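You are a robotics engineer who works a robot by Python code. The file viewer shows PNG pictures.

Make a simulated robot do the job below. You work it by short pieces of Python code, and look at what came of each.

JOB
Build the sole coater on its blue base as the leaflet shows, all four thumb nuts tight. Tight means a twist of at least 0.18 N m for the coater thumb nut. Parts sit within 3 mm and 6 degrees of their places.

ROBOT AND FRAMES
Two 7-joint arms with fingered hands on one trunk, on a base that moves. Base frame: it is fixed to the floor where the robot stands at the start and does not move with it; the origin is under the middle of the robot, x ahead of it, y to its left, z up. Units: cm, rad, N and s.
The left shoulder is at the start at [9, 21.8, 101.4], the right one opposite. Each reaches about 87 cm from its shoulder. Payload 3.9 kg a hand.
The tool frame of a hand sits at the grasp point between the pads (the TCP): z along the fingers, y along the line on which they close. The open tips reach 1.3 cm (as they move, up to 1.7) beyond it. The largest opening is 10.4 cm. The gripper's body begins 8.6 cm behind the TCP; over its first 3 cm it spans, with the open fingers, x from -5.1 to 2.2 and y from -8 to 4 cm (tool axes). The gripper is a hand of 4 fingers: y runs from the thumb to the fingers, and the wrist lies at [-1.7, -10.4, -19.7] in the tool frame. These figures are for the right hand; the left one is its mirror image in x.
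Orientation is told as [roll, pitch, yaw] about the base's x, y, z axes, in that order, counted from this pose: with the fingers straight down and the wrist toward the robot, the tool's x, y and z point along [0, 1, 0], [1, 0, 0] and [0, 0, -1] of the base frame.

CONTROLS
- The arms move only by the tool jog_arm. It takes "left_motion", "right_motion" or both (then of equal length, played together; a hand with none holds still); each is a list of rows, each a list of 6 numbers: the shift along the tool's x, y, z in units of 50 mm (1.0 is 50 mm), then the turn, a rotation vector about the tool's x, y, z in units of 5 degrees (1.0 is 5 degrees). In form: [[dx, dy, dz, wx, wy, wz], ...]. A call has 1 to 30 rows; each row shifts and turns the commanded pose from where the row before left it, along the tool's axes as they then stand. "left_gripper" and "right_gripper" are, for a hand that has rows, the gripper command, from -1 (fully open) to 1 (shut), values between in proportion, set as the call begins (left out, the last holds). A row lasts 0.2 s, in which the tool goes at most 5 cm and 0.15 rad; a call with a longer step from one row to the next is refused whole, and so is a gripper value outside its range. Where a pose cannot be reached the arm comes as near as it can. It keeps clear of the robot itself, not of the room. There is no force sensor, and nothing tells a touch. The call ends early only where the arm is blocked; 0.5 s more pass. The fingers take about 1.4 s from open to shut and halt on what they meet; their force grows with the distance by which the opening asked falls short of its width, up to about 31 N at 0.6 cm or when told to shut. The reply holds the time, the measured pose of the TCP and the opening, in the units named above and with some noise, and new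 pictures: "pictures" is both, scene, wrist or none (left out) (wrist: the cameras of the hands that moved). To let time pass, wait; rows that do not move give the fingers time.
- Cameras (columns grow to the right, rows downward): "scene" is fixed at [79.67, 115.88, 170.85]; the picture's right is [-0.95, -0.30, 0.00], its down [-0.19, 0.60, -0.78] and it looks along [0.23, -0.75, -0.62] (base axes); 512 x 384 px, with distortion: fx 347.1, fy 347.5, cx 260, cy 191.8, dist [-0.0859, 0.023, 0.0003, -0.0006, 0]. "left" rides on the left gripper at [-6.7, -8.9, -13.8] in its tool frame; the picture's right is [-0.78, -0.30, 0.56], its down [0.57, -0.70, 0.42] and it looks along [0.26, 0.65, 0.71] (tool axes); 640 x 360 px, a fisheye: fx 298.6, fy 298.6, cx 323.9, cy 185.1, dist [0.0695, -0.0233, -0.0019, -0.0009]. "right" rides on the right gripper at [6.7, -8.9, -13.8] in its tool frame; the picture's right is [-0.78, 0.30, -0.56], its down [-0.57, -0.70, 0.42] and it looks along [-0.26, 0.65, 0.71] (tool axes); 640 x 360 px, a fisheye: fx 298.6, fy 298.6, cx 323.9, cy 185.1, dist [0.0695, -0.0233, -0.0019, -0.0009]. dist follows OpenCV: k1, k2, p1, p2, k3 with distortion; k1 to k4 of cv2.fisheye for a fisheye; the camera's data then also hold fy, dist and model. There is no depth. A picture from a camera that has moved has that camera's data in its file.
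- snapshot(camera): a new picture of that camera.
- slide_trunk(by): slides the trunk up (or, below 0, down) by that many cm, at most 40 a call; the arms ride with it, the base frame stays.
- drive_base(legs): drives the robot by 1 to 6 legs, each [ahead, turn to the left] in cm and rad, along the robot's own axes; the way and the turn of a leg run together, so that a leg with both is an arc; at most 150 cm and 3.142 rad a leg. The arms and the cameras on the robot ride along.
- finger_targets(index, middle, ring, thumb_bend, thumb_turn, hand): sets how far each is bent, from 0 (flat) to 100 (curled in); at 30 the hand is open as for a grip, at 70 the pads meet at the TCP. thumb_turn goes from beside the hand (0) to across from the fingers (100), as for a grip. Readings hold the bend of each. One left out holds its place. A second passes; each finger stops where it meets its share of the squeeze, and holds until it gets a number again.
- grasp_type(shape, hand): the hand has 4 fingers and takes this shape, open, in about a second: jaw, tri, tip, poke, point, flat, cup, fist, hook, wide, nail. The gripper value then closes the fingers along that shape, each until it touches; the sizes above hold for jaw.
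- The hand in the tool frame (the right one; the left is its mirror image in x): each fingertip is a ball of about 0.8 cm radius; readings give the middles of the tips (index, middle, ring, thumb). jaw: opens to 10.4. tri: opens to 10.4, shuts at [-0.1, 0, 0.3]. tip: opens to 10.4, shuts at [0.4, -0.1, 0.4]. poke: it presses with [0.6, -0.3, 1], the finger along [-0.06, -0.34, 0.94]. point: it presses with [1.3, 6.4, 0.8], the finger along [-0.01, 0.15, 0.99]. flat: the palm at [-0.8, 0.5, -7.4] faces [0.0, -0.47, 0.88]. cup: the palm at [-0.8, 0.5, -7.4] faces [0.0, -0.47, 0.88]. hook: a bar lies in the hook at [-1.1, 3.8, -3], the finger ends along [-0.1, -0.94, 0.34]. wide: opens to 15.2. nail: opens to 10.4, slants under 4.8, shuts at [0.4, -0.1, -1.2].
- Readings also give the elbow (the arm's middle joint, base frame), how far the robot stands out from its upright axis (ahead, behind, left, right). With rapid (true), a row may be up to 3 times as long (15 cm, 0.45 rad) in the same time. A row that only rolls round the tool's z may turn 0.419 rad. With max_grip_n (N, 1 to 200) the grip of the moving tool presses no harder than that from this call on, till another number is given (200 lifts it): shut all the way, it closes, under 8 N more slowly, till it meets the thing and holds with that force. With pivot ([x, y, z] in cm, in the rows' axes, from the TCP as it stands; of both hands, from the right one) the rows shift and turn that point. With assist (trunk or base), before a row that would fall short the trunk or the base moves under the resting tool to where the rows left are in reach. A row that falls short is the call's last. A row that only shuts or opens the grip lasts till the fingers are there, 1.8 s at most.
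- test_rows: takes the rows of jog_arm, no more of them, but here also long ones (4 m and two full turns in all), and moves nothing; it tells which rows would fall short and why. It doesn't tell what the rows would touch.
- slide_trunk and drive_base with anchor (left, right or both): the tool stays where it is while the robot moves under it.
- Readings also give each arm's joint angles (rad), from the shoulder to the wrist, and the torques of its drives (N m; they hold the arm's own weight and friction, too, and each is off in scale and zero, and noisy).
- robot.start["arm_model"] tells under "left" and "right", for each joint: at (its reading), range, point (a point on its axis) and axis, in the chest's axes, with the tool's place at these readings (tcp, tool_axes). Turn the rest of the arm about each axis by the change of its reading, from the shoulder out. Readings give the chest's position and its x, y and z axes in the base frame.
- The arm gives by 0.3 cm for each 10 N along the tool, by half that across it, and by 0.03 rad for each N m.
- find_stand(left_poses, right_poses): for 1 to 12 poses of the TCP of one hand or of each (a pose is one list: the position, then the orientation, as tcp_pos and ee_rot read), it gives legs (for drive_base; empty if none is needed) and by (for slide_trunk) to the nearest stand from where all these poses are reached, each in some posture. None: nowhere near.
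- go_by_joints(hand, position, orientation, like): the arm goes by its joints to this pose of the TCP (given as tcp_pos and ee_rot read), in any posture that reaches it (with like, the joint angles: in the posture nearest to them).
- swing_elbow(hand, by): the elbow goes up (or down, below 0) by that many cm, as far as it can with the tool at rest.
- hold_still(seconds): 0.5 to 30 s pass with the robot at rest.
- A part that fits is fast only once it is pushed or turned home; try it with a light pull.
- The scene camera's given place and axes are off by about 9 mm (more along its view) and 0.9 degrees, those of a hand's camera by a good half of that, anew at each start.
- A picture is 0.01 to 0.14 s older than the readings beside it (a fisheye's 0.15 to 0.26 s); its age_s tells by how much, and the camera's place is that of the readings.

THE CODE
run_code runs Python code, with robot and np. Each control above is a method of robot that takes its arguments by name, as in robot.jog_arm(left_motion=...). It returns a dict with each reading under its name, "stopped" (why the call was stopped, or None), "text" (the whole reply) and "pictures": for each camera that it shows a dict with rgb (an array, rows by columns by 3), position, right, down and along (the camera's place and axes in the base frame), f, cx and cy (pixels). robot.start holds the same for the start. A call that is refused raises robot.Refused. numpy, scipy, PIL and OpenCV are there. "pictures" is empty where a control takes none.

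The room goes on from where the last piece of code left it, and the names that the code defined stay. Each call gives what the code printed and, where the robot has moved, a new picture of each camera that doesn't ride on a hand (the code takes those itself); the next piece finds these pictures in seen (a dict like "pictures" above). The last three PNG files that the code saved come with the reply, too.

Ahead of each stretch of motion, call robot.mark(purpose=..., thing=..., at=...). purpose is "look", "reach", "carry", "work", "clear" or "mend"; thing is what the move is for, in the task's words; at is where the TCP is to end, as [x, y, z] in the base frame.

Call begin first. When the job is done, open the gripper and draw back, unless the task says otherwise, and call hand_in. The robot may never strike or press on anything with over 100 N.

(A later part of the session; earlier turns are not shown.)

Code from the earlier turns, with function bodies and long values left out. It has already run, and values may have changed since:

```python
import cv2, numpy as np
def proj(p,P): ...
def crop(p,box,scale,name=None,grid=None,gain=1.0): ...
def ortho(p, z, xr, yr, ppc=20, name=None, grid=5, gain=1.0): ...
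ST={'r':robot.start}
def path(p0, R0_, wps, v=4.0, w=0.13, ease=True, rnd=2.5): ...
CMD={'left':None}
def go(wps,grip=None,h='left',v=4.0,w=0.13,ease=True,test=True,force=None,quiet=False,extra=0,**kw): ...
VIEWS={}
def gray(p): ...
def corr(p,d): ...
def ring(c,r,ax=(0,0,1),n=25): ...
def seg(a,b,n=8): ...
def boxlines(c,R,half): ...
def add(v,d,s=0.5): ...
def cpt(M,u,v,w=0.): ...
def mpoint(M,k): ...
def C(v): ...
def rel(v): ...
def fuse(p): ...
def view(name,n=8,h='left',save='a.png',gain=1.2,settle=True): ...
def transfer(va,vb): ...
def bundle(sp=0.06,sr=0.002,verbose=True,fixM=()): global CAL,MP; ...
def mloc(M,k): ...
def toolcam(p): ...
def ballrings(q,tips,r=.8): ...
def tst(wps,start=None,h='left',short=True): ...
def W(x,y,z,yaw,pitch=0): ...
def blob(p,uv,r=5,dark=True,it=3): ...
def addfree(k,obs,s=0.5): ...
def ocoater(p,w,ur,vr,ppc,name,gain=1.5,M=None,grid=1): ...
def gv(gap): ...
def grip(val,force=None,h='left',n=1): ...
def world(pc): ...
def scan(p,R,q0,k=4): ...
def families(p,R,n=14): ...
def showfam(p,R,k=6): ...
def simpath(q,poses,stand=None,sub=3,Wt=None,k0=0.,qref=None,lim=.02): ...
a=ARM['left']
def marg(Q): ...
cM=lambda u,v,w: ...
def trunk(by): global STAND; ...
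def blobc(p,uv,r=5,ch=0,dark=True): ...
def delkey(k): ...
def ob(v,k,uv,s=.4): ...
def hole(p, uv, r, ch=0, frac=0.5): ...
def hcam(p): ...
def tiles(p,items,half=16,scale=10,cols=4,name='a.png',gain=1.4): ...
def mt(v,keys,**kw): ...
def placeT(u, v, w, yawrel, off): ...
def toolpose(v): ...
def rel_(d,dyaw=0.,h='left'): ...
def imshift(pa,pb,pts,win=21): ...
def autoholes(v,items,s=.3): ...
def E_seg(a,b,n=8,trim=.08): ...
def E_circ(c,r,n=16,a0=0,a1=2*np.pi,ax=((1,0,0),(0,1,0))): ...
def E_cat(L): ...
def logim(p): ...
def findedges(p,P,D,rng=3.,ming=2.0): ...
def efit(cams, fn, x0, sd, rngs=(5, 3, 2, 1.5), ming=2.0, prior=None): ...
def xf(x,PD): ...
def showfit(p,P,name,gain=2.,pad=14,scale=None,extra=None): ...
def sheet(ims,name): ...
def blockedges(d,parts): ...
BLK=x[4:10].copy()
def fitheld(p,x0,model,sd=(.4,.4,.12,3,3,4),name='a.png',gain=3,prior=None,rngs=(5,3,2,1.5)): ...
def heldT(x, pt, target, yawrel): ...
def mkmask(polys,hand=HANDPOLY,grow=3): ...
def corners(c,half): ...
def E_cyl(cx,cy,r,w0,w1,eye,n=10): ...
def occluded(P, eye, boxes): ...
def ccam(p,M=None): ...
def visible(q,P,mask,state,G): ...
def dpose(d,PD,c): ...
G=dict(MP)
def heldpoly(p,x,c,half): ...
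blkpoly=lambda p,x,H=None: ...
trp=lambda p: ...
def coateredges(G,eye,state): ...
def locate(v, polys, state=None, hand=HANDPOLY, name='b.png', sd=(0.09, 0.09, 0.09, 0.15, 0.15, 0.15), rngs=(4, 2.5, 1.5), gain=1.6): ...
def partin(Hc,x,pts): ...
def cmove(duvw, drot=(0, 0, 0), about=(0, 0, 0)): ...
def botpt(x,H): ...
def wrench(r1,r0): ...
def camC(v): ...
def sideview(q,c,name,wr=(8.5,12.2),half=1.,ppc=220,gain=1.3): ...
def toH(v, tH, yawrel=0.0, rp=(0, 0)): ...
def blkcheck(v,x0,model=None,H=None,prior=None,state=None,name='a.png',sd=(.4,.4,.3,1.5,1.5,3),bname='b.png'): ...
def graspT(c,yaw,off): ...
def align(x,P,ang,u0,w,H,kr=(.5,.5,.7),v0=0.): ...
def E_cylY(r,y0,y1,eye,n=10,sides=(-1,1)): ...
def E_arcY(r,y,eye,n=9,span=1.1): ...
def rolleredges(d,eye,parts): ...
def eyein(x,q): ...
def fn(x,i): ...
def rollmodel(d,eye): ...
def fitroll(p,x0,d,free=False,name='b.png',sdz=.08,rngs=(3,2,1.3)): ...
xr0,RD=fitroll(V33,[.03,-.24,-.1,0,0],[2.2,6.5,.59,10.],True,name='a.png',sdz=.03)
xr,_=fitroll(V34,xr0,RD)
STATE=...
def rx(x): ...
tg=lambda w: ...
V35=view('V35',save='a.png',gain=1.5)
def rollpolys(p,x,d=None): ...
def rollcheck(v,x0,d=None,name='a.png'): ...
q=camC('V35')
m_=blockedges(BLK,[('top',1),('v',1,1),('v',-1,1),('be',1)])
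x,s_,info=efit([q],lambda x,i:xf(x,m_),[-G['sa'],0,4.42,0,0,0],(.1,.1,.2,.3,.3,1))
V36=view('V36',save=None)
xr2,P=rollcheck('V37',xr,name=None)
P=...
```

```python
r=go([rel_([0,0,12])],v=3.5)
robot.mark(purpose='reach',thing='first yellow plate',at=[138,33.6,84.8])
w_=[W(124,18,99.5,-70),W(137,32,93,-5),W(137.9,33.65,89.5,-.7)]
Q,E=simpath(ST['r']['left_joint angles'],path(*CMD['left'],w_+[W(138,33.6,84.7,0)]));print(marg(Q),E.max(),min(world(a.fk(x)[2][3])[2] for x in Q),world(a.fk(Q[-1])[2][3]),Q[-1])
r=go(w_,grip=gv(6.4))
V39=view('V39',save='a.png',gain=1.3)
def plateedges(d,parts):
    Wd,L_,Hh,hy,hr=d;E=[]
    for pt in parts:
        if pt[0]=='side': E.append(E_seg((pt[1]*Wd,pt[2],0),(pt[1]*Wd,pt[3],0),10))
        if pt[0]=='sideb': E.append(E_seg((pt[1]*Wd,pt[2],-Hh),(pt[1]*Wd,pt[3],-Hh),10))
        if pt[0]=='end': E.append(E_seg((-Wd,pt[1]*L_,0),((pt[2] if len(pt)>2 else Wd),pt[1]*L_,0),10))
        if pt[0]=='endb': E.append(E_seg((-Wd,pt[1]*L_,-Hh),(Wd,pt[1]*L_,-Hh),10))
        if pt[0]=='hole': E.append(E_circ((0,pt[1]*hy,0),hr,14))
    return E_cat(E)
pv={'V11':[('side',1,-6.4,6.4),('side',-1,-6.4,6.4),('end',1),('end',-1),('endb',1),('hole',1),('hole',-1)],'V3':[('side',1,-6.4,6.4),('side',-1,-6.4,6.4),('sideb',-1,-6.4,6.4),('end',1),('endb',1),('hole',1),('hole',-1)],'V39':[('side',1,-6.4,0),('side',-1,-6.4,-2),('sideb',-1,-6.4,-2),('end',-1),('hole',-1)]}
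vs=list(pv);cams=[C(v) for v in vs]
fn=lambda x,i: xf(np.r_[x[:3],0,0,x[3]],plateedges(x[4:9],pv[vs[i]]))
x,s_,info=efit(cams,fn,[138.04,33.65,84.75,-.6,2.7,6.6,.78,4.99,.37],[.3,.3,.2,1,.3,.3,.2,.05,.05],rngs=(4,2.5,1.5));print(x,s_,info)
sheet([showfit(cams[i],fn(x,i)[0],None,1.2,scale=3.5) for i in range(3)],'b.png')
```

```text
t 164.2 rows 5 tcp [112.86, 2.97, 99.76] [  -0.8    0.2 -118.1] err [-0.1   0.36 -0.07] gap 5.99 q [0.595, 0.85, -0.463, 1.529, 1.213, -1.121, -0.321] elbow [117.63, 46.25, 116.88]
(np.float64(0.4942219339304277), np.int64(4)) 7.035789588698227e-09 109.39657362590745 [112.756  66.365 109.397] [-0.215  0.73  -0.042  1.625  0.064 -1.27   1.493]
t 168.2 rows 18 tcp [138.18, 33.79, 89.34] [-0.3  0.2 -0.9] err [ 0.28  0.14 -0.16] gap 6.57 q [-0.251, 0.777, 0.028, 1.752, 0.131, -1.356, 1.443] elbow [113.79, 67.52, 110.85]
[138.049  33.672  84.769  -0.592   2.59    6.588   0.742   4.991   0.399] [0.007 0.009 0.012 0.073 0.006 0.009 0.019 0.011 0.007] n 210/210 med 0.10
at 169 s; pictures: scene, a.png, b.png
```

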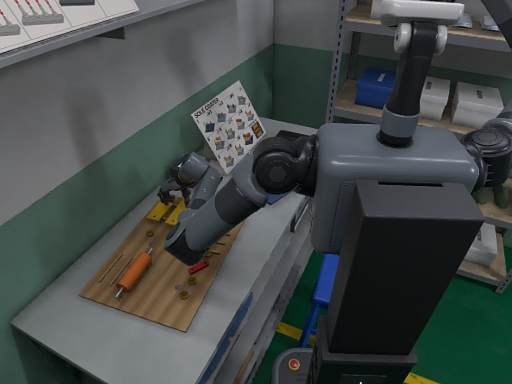

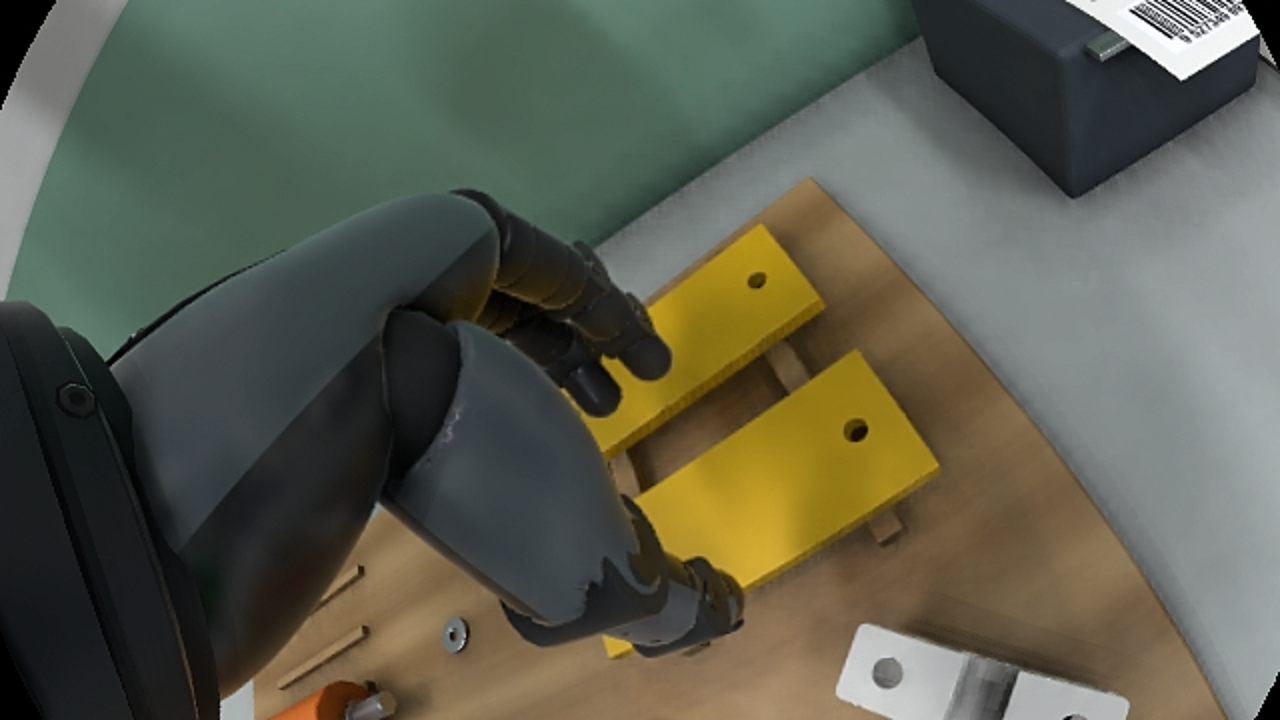

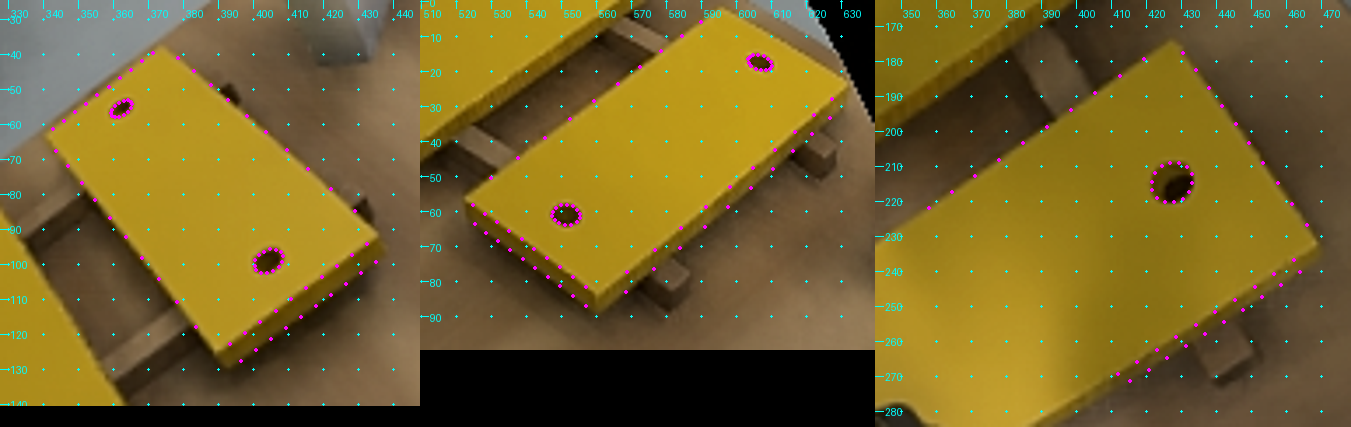

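```python
import inspect
PLT=np.array(x[4:9]); print('x',np.round(x,3))
names='snap view C hcam ccam camC crop ortho ocoater planeview tiles overlay sheet showfit proj rays onz tri hole blob toolpose W Rp go grip gv trunk rel_ cmove cM graspT heldT placeT toH align botpt tst simpath marg path world wrench efit xf E_seg E_circ E_cat blockedges mdl fitheld blkpoly heldpoly blkcheck locate partin plateedges fitroll rollcheck rollpolys rx'.split()
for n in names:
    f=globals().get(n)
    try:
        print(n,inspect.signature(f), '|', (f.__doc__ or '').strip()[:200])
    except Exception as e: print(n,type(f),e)
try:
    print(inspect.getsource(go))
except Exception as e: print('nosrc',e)
print(STATE)
print(CMD['left'])
print(ST['r'].keys())
```

```text
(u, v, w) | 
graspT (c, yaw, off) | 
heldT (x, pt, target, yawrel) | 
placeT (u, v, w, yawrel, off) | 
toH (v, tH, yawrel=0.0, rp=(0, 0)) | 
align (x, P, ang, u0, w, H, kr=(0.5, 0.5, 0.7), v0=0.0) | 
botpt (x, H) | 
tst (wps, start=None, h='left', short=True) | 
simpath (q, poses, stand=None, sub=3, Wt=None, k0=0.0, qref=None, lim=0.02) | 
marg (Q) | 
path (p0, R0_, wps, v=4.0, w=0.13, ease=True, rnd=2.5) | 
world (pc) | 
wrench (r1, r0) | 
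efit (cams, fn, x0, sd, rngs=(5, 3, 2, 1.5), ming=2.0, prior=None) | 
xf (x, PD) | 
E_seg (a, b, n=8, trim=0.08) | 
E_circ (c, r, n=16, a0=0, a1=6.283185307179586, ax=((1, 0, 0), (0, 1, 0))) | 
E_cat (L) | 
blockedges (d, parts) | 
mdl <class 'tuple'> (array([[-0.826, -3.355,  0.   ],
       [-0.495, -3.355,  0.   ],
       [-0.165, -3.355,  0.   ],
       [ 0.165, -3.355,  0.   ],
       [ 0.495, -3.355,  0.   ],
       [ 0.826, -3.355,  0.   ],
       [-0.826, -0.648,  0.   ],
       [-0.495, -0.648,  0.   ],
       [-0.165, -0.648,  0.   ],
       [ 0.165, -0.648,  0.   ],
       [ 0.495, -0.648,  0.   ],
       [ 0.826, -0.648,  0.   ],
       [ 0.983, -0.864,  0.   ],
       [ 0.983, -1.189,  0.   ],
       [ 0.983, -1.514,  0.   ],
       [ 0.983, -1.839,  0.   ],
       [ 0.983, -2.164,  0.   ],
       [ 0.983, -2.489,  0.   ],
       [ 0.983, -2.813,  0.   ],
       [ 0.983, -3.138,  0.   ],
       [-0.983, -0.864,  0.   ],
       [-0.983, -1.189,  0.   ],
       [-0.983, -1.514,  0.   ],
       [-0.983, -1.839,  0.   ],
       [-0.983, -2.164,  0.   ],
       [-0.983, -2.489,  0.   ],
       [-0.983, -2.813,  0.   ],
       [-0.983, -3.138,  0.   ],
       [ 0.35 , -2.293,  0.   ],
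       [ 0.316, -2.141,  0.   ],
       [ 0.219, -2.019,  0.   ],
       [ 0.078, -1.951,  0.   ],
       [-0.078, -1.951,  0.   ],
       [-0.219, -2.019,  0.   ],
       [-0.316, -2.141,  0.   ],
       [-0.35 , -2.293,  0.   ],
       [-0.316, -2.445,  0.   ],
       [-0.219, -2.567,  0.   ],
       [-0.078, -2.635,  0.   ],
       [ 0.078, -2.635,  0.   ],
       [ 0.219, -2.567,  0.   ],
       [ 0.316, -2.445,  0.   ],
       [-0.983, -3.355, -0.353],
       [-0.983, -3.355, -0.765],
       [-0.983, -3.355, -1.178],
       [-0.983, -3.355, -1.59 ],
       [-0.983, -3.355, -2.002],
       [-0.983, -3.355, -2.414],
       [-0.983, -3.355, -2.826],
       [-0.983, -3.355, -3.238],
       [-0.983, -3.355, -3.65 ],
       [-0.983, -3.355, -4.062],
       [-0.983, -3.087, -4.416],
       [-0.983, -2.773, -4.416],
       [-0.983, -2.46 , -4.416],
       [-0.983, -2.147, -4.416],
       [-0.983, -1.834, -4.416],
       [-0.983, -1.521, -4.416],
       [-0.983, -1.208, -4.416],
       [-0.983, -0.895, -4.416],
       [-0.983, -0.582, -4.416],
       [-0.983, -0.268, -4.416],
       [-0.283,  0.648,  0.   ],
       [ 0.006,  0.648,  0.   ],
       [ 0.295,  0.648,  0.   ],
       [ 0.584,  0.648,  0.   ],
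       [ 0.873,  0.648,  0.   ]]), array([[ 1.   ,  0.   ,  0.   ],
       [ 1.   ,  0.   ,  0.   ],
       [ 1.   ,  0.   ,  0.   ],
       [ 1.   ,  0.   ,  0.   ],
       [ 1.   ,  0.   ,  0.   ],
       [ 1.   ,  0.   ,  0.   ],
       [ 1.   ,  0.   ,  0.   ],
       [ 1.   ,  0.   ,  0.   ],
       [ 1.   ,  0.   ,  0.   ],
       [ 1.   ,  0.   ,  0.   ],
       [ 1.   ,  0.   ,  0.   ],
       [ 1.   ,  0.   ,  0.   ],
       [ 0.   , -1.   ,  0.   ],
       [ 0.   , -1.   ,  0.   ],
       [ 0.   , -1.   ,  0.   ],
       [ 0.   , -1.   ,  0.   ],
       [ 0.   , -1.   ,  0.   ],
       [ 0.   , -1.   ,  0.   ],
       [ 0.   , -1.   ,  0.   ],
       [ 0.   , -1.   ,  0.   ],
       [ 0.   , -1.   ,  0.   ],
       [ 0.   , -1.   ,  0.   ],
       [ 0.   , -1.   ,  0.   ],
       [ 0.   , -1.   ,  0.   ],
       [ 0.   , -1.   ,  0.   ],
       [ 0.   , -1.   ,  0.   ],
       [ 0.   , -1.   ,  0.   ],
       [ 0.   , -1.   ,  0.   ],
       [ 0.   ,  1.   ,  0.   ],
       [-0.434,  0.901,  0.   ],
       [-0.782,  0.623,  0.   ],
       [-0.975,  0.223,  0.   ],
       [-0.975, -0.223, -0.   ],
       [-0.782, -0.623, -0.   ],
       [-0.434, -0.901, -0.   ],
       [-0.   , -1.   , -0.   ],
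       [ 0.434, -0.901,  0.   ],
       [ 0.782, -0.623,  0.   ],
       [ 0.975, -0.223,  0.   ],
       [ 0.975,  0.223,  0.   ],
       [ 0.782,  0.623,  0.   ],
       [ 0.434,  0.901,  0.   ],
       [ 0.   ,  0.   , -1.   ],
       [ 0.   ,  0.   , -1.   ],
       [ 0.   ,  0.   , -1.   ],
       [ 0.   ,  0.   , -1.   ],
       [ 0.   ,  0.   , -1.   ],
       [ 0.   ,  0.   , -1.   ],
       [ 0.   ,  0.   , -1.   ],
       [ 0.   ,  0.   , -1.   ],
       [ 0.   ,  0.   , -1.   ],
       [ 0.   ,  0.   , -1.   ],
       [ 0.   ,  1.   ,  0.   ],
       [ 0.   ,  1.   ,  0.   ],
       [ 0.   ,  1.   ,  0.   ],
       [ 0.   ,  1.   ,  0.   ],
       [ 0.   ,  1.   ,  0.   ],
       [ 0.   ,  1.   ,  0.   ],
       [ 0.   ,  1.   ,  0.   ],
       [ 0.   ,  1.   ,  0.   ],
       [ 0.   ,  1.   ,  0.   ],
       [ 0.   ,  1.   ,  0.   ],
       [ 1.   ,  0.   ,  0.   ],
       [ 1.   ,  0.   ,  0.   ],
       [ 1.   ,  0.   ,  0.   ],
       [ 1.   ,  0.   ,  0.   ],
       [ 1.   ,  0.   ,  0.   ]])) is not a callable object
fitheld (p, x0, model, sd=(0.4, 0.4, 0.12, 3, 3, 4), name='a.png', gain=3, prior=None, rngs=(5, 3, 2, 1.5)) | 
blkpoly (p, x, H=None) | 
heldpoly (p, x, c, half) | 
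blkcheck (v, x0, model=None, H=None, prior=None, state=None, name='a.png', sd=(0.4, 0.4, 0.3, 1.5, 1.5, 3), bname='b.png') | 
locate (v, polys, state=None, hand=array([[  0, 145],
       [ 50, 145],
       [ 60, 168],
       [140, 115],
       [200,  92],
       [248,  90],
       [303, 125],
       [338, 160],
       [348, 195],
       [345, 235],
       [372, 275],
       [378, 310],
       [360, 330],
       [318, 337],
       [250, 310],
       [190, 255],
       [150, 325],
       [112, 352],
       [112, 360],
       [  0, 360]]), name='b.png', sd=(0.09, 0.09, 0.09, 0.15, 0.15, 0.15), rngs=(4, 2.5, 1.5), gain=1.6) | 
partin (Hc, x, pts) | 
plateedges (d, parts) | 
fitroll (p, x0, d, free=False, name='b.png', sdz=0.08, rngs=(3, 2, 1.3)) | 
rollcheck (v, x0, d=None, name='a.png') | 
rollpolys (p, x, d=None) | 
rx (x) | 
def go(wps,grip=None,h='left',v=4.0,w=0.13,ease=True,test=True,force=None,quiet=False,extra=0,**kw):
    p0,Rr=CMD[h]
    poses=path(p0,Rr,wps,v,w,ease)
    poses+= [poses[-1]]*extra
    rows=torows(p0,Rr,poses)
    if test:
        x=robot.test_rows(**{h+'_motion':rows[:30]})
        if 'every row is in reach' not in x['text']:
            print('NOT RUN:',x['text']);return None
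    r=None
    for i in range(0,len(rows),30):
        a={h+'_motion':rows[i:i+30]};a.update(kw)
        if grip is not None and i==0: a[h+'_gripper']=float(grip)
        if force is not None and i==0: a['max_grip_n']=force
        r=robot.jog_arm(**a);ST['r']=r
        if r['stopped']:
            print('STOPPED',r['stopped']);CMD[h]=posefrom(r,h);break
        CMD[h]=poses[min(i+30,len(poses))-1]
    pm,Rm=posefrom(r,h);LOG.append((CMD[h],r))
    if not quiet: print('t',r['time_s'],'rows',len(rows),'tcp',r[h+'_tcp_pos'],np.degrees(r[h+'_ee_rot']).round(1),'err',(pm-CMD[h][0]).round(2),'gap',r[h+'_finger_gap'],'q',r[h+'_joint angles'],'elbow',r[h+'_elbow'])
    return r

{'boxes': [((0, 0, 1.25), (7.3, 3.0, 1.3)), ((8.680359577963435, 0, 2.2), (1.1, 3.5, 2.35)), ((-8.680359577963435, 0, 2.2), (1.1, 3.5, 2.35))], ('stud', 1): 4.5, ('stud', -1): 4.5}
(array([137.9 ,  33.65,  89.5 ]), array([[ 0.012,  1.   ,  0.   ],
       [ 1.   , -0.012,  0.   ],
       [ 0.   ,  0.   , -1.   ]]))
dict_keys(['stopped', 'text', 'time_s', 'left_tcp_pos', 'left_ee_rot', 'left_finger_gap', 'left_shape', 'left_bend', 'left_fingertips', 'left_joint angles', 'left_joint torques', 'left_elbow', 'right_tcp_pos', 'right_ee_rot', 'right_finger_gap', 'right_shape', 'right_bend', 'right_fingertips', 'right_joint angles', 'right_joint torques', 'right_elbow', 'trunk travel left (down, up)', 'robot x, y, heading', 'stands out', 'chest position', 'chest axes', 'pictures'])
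at 169 s; pictures: none, as the robot has not moved
```

```python
import os
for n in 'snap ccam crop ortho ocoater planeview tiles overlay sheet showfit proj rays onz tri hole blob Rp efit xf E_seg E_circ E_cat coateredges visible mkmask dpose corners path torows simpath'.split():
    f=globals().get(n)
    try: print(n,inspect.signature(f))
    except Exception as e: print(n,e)
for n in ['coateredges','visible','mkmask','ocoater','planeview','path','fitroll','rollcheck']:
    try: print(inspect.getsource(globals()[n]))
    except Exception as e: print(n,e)
print(sorted(os.listdir('.')))
print(list(VIEWS.keys()))
print(ST['r']['text'])
crop(VIEWS['V39'],(0,0,640,360),2,'a.png',None,1.2)
```

```text
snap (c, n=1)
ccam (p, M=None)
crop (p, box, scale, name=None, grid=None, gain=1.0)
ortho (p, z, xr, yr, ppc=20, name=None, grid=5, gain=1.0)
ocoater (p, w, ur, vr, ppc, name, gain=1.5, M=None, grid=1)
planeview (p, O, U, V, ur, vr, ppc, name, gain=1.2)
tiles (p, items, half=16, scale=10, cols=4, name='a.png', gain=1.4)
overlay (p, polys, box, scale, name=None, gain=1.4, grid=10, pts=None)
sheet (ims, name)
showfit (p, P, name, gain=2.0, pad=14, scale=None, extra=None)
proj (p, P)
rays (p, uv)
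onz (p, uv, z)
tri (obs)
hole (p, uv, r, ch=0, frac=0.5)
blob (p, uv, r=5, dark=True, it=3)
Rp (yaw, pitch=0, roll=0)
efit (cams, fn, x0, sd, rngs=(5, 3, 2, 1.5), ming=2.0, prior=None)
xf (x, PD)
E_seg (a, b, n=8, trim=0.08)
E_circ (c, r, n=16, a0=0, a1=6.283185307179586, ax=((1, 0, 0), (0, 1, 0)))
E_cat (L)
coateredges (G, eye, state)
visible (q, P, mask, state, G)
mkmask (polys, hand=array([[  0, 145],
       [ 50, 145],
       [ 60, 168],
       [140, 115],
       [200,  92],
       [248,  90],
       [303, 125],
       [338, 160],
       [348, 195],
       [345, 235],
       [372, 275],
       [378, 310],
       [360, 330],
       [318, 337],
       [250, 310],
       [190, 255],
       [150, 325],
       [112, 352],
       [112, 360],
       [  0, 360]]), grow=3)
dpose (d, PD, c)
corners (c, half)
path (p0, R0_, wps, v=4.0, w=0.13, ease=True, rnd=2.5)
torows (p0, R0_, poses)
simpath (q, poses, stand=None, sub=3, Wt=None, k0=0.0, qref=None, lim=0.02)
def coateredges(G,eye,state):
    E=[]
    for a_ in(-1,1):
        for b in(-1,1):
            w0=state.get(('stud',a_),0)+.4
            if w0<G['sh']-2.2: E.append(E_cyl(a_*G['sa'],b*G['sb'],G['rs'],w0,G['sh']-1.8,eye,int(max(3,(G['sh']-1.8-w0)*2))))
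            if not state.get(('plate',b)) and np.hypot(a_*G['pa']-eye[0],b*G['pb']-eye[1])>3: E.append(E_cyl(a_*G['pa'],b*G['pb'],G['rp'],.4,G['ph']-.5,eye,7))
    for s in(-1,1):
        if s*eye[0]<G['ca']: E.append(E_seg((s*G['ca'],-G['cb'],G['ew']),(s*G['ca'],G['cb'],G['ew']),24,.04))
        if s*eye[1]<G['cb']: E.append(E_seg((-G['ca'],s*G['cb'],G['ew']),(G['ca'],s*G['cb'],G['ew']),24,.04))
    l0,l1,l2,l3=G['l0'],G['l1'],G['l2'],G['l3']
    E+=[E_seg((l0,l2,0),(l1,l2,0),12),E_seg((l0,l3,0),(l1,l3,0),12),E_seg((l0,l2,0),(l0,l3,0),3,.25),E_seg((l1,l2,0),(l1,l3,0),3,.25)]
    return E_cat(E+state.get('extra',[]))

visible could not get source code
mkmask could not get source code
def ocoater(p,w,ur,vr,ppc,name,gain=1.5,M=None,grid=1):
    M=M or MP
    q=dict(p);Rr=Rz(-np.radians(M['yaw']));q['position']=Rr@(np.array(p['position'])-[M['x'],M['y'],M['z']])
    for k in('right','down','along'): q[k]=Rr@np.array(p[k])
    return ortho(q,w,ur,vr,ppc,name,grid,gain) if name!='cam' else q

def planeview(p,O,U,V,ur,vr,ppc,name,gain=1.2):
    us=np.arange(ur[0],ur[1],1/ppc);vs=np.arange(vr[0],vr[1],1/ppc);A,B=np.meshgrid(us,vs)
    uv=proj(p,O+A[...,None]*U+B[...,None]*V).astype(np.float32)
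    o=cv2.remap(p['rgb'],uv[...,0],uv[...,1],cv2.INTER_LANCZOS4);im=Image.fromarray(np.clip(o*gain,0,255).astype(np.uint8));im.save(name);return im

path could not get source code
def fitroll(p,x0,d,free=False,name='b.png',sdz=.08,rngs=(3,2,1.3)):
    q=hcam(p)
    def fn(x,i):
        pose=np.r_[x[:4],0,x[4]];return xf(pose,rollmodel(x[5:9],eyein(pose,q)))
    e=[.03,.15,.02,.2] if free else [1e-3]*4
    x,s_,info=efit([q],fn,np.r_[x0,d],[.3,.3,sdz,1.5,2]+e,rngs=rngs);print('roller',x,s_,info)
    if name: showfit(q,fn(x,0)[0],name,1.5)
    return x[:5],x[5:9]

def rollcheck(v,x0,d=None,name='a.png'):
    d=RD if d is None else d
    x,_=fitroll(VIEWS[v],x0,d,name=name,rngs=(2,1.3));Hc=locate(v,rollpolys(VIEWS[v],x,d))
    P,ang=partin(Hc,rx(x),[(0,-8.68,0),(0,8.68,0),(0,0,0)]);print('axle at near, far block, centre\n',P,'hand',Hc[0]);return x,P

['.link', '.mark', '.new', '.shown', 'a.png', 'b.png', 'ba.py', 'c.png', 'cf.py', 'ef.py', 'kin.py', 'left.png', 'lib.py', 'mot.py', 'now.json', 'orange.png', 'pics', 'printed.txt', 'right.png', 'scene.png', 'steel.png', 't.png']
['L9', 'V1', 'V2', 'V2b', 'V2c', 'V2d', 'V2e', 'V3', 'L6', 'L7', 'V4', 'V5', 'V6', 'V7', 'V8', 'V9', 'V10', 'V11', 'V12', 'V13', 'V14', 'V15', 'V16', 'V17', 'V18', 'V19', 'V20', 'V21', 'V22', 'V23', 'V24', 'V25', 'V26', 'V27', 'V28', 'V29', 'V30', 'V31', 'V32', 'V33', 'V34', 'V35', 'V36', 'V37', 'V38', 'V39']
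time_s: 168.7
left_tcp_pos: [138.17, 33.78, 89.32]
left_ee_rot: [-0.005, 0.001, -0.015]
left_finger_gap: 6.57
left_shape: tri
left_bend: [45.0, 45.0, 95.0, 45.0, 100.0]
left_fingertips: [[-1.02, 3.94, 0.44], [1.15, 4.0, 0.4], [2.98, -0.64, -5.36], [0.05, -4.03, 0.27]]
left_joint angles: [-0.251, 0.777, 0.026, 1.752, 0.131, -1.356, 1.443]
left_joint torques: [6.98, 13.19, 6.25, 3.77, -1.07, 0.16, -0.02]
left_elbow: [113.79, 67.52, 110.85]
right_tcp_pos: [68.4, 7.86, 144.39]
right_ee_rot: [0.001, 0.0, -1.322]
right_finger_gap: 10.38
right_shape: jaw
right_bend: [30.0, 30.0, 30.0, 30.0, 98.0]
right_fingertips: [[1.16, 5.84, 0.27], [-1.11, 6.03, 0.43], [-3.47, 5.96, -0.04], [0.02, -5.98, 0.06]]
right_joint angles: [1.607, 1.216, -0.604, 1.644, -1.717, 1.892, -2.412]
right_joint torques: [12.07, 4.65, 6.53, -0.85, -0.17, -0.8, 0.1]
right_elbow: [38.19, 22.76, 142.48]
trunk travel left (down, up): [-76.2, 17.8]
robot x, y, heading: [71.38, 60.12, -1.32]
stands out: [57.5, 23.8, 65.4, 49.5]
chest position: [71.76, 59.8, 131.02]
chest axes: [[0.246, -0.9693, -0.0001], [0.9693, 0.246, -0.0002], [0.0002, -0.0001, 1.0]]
at 169 s; pictures: a.png
```

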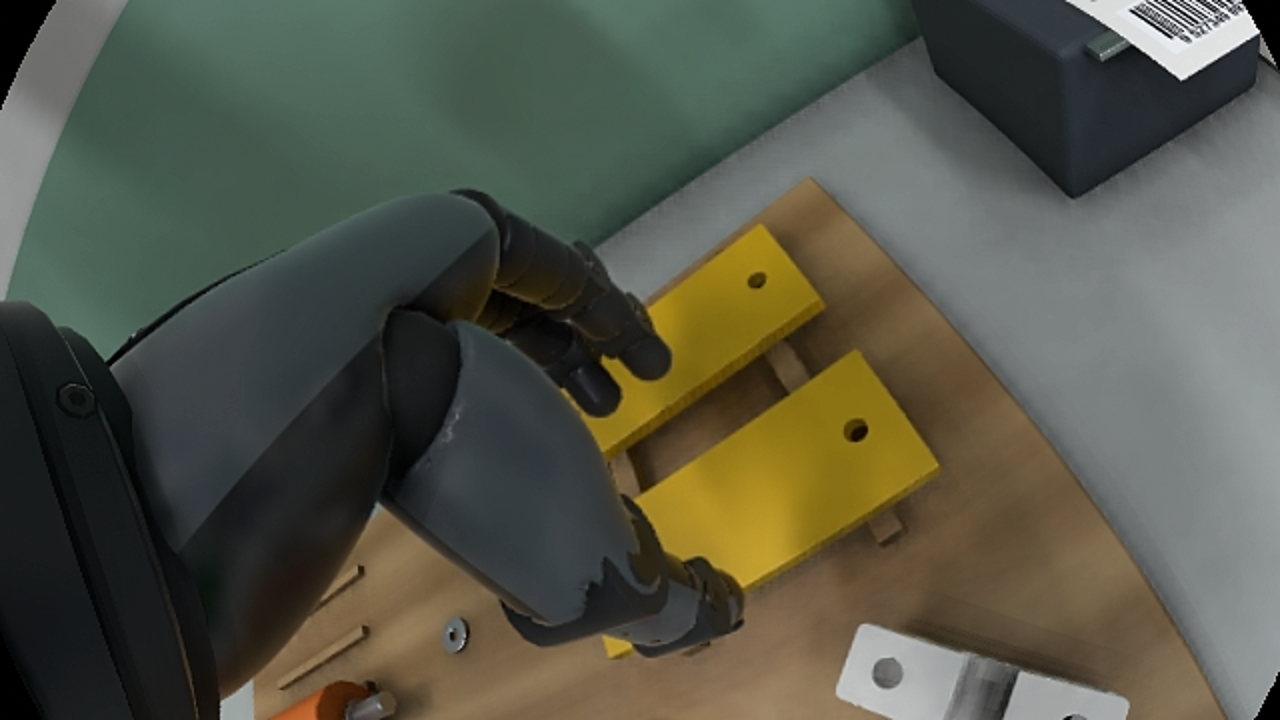

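```python
crop(VIEWS['L7'],(0,0,640,360),2,'a.png',None,1.2)
crop(VIEWS['V38'],(0,0,640,360),2,'b.png',None,1.2)
crop(VIEWS['V37'],(0,0,640,360),2,'c.png',None,1.2)
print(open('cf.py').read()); print(G)
```

```text
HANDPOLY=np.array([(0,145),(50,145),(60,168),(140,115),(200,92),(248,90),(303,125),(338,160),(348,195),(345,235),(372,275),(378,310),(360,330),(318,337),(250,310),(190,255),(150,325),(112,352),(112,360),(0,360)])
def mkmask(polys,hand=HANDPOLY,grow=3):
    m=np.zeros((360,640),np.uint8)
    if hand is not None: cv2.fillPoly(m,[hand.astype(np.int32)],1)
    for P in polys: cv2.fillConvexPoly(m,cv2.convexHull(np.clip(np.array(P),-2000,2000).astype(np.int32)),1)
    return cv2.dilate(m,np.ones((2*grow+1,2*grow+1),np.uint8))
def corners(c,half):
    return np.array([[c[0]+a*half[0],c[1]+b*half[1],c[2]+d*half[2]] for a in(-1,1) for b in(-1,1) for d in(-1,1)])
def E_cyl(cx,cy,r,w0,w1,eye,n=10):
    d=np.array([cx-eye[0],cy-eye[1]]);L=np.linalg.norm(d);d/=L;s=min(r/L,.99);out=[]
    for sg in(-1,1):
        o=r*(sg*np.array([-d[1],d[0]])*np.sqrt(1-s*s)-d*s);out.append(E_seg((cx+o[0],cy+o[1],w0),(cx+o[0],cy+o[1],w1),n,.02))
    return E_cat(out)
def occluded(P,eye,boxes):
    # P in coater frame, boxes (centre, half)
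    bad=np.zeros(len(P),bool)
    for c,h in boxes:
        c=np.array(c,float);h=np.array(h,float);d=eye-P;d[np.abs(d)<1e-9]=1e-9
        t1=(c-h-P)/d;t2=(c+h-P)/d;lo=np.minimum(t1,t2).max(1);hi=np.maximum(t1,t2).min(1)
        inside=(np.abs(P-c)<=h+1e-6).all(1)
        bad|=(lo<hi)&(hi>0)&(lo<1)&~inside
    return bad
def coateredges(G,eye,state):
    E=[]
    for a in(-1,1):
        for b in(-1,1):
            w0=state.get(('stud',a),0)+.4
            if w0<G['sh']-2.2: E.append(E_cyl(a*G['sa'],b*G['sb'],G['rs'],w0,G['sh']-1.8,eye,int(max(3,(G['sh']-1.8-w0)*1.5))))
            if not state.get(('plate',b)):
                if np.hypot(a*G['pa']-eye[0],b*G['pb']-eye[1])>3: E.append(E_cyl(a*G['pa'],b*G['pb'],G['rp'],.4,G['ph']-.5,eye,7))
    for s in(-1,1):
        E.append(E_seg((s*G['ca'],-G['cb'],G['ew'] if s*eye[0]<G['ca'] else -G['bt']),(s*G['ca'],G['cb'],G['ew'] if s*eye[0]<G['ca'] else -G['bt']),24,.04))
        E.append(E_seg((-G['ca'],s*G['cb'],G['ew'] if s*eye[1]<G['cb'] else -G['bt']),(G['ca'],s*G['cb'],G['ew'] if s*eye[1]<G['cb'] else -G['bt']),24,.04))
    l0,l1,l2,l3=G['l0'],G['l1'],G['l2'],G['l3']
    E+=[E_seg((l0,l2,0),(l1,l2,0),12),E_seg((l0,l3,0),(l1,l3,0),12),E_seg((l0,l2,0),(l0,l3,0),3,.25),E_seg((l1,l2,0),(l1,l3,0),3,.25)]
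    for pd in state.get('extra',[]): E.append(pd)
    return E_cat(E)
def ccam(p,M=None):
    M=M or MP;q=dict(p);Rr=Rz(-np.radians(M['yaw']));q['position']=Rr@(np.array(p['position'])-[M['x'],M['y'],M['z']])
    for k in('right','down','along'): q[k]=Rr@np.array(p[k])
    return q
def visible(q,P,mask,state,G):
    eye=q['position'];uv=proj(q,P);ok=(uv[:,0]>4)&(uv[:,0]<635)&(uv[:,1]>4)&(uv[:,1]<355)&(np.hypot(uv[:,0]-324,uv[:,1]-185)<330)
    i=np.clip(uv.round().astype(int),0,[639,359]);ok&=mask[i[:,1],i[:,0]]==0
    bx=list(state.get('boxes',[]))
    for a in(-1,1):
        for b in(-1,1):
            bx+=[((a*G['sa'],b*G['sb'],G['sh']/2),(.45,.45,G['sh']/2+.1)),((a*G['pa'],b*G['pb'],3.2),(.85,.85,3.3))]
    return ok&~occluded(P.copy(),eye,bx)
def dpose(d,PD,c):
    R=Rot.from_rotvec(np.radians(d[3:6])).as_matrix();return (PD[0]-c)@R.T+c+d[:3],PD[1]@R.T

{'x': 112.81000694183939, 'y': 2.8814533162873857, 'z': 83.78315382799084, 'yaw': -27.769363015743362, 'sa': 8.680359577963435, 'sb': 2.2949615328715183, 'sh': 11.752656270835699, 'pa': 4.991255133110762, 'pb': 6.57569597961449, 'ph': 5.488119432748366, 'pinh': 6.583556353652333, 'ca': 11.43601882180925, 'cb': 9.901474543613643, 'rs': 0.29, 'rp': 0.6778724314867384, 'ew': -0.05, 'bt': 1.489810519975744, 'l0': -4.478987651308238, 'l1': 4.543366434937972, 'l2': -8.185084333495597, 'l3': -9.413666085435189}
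at 169 s; pictures: a.png, b.png, c.png
```

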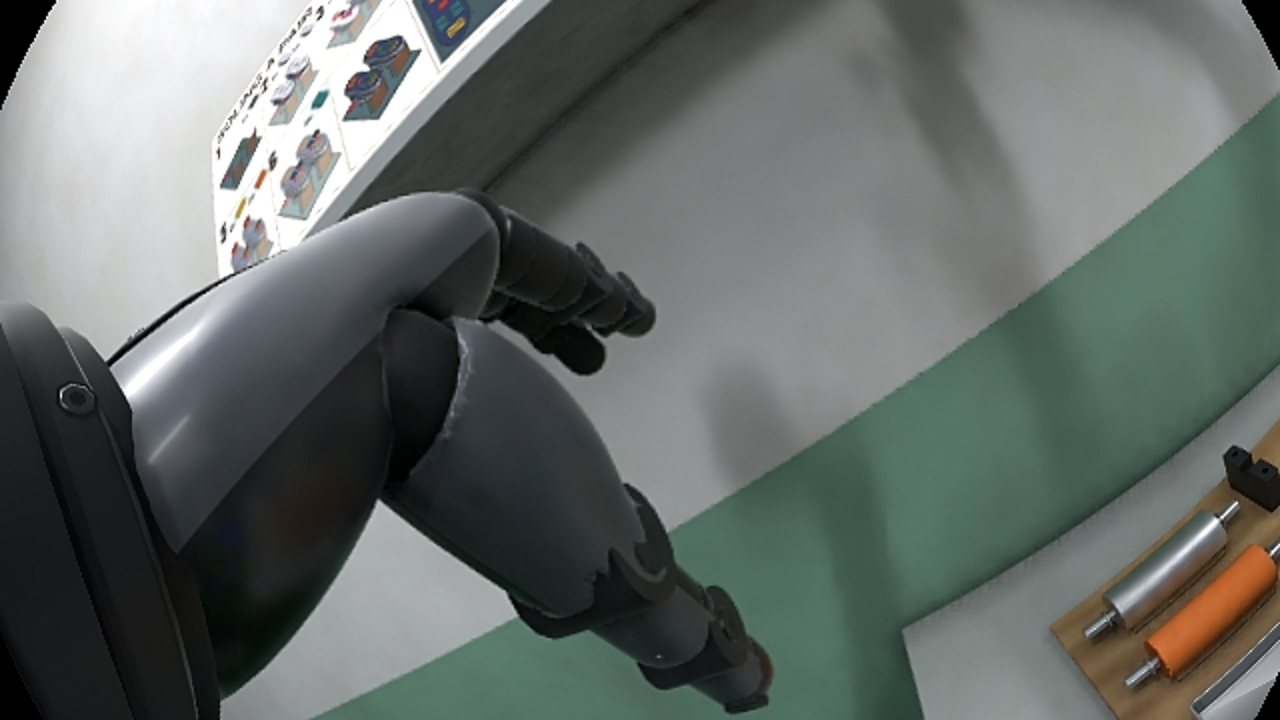

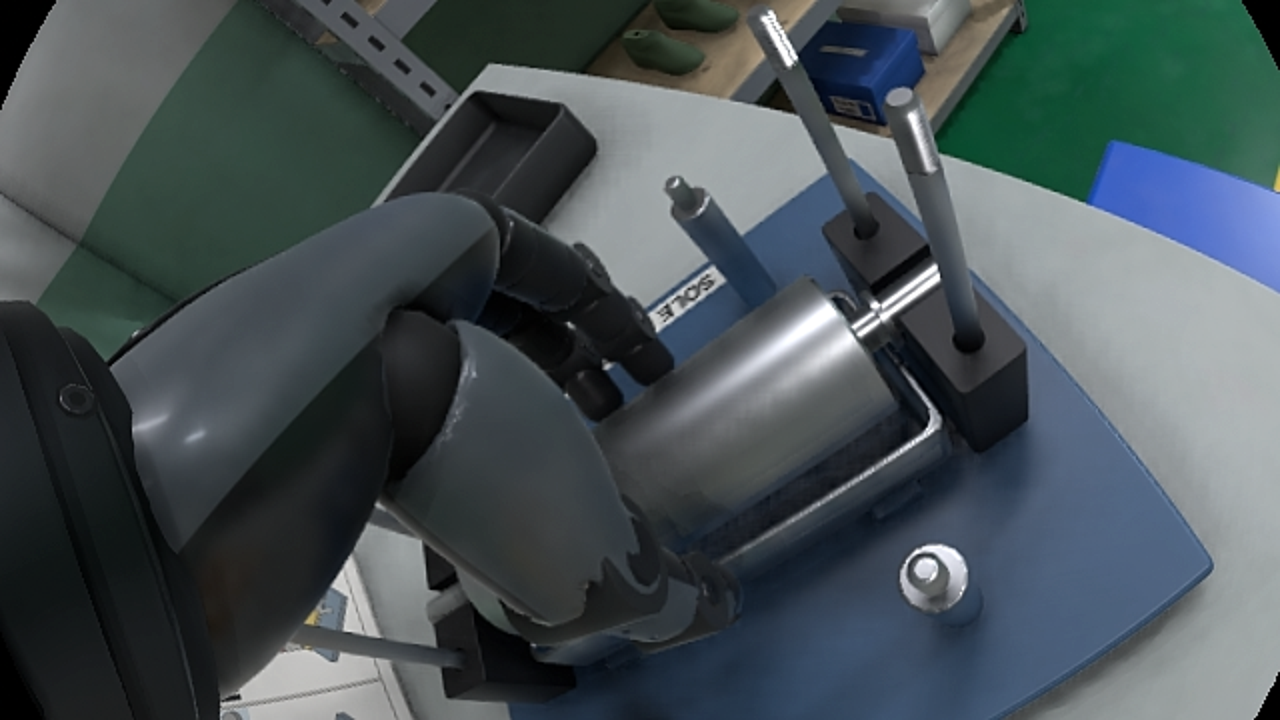

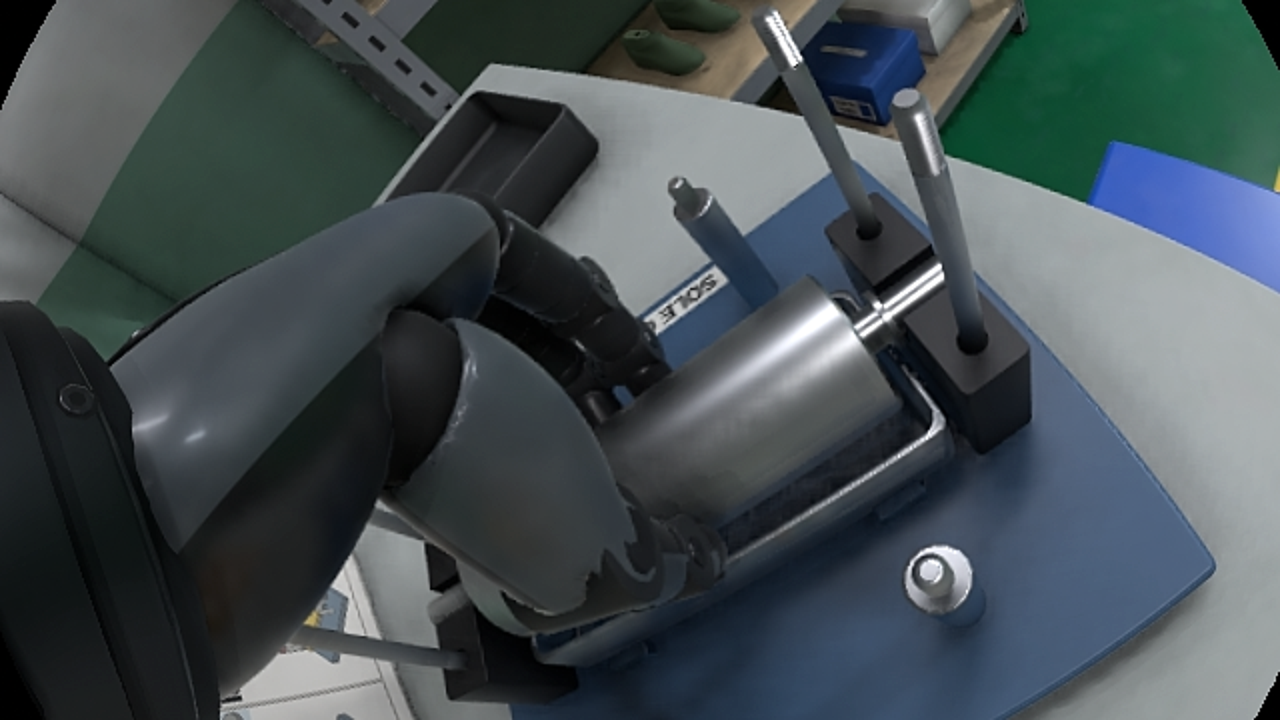

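```python
ortho(C('V39'),84.0,(120,152),(20,46),30,'a.png',1,1.4)
ortho(C('V39'),84.77,(132,150),(24,42),50,'b.png',1,1.2)
print(toolpose('V39'))
```

```text
(array([138.153,  33.785,  89.34 ]), array([[ 0.016,  1.   , -0.002],
       [ 1.   , -0.016, -0.006],
       [-0.006, -0.002, -1.   ]]))
at 169 s; pictures: a.png, b.png
```

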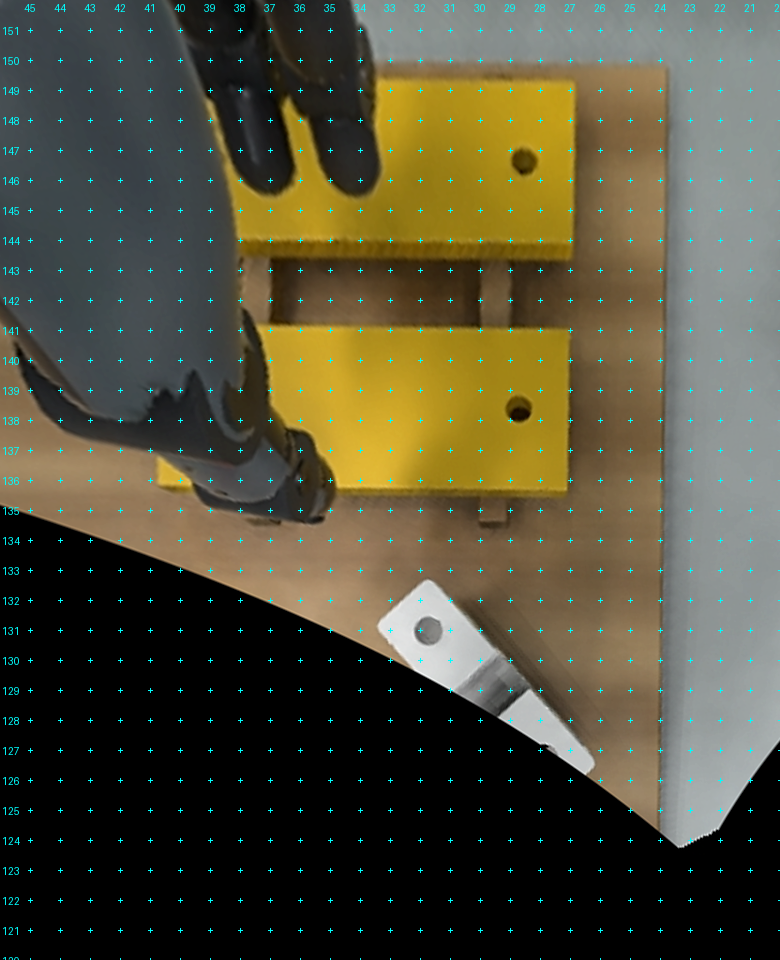

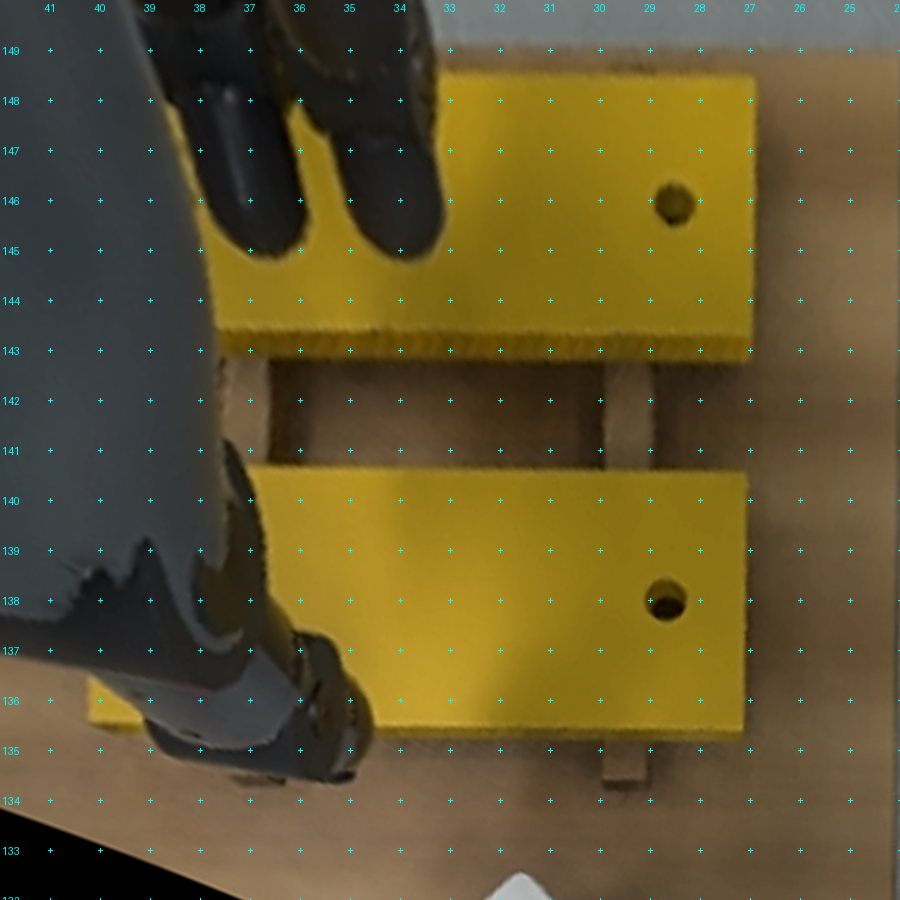

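```python
robot.mark(purpose='reach',thing='first yellow plate',at=[138.05,33.67,84.85])
r=go([W(137.87,33.55,84.97,-0.5)],v=1.6)
p=view('V40',4)
print(toolpose('V40')[0],p['read']['left_fingertips'])
```

```text
t 169.8 rows 4 tcp [137.9, 33.59, 84.75] [-0.2  0.2 -0.9] err [ 0.03  0.04 -0.22] gap 6.57 q [-0.227, 0.745, -0.047, 1.637, 0.079, -1.257, 1.494] elbow [113.07, 66.83, 109.8]
[137.914  33.573  84.825] [[-1.02, 3.94, 0.44], [1.15, 4.0, 0.4], [2.98, -0.64, -5.36], [0.05, -4.03, 0.27]]
at 170 s; pictures: scene, a.png
```

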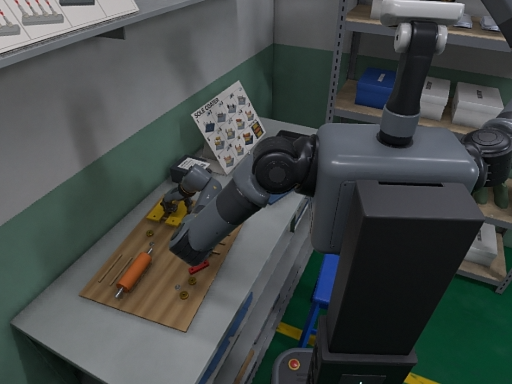

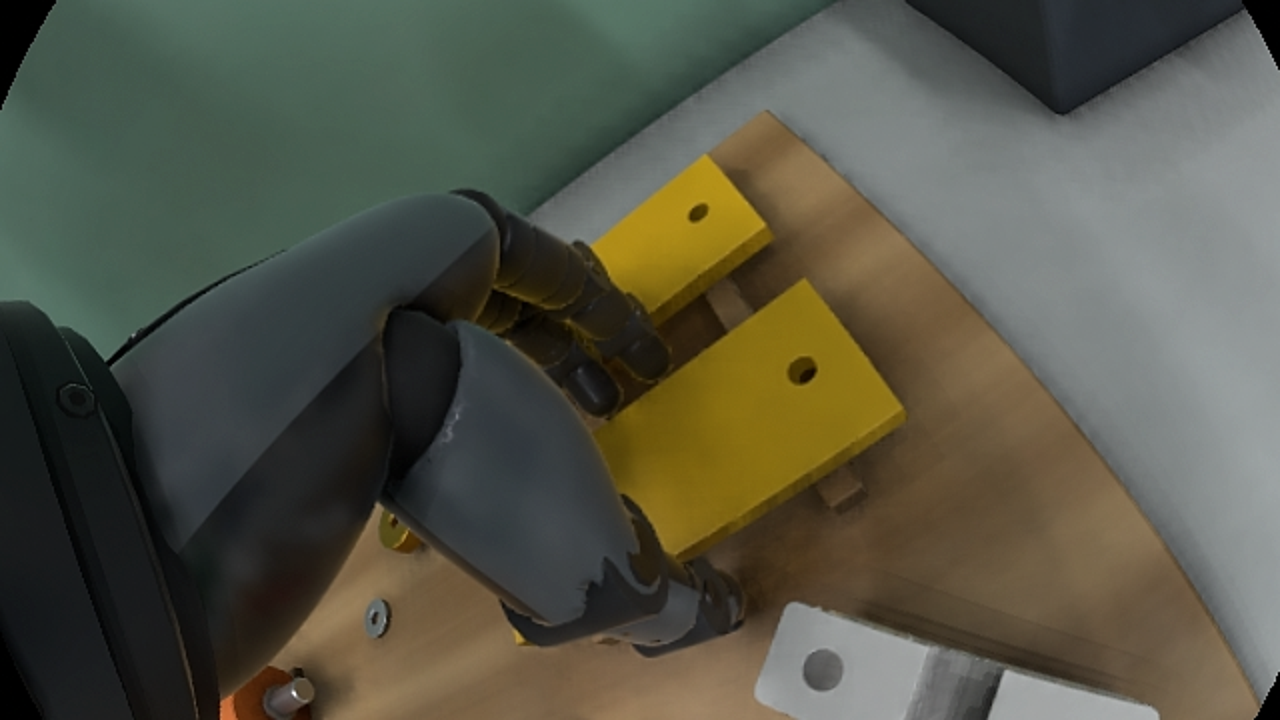

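```python
r=grip(1,force=14)
p=view('V41',6)
pm=plateedges(PLT,[('side',1,-6.5,0.0),('side',-1,-6.5,-2.2),('sideb',-1,-6.5,-2.2),('end',-1),('hole',-1)])
t,R=toolpose('V41');print(t)
x0=np.r_[np.array([138.05,33.67,84.77])-t,0,0,0.3]
xp=fitheld(p,x0,pm,name='b.png',gain=1.3)
```

```text
t 171.6 gap 4.72 tips [[-0.95, 3.02, 0.36], [1.15, 2.89, 0.46], [3.02, -0.71, -5.51], [-0.03, -3.52, 0.29]] bend [53.0, 54.0, 96.0, 51.0, 100.0] tcp [137.91, 33.59, 84.77] None
[137.923  33.574  84.81 ]
held [-0.153  0.011 -0.102  0.207  0.276  1.48 ] [0.038 0.008 0.07  0.604 0.502 0.315] n 54/54 med 0.09
at 172 s; pictures: scene, a.png, b.png
```

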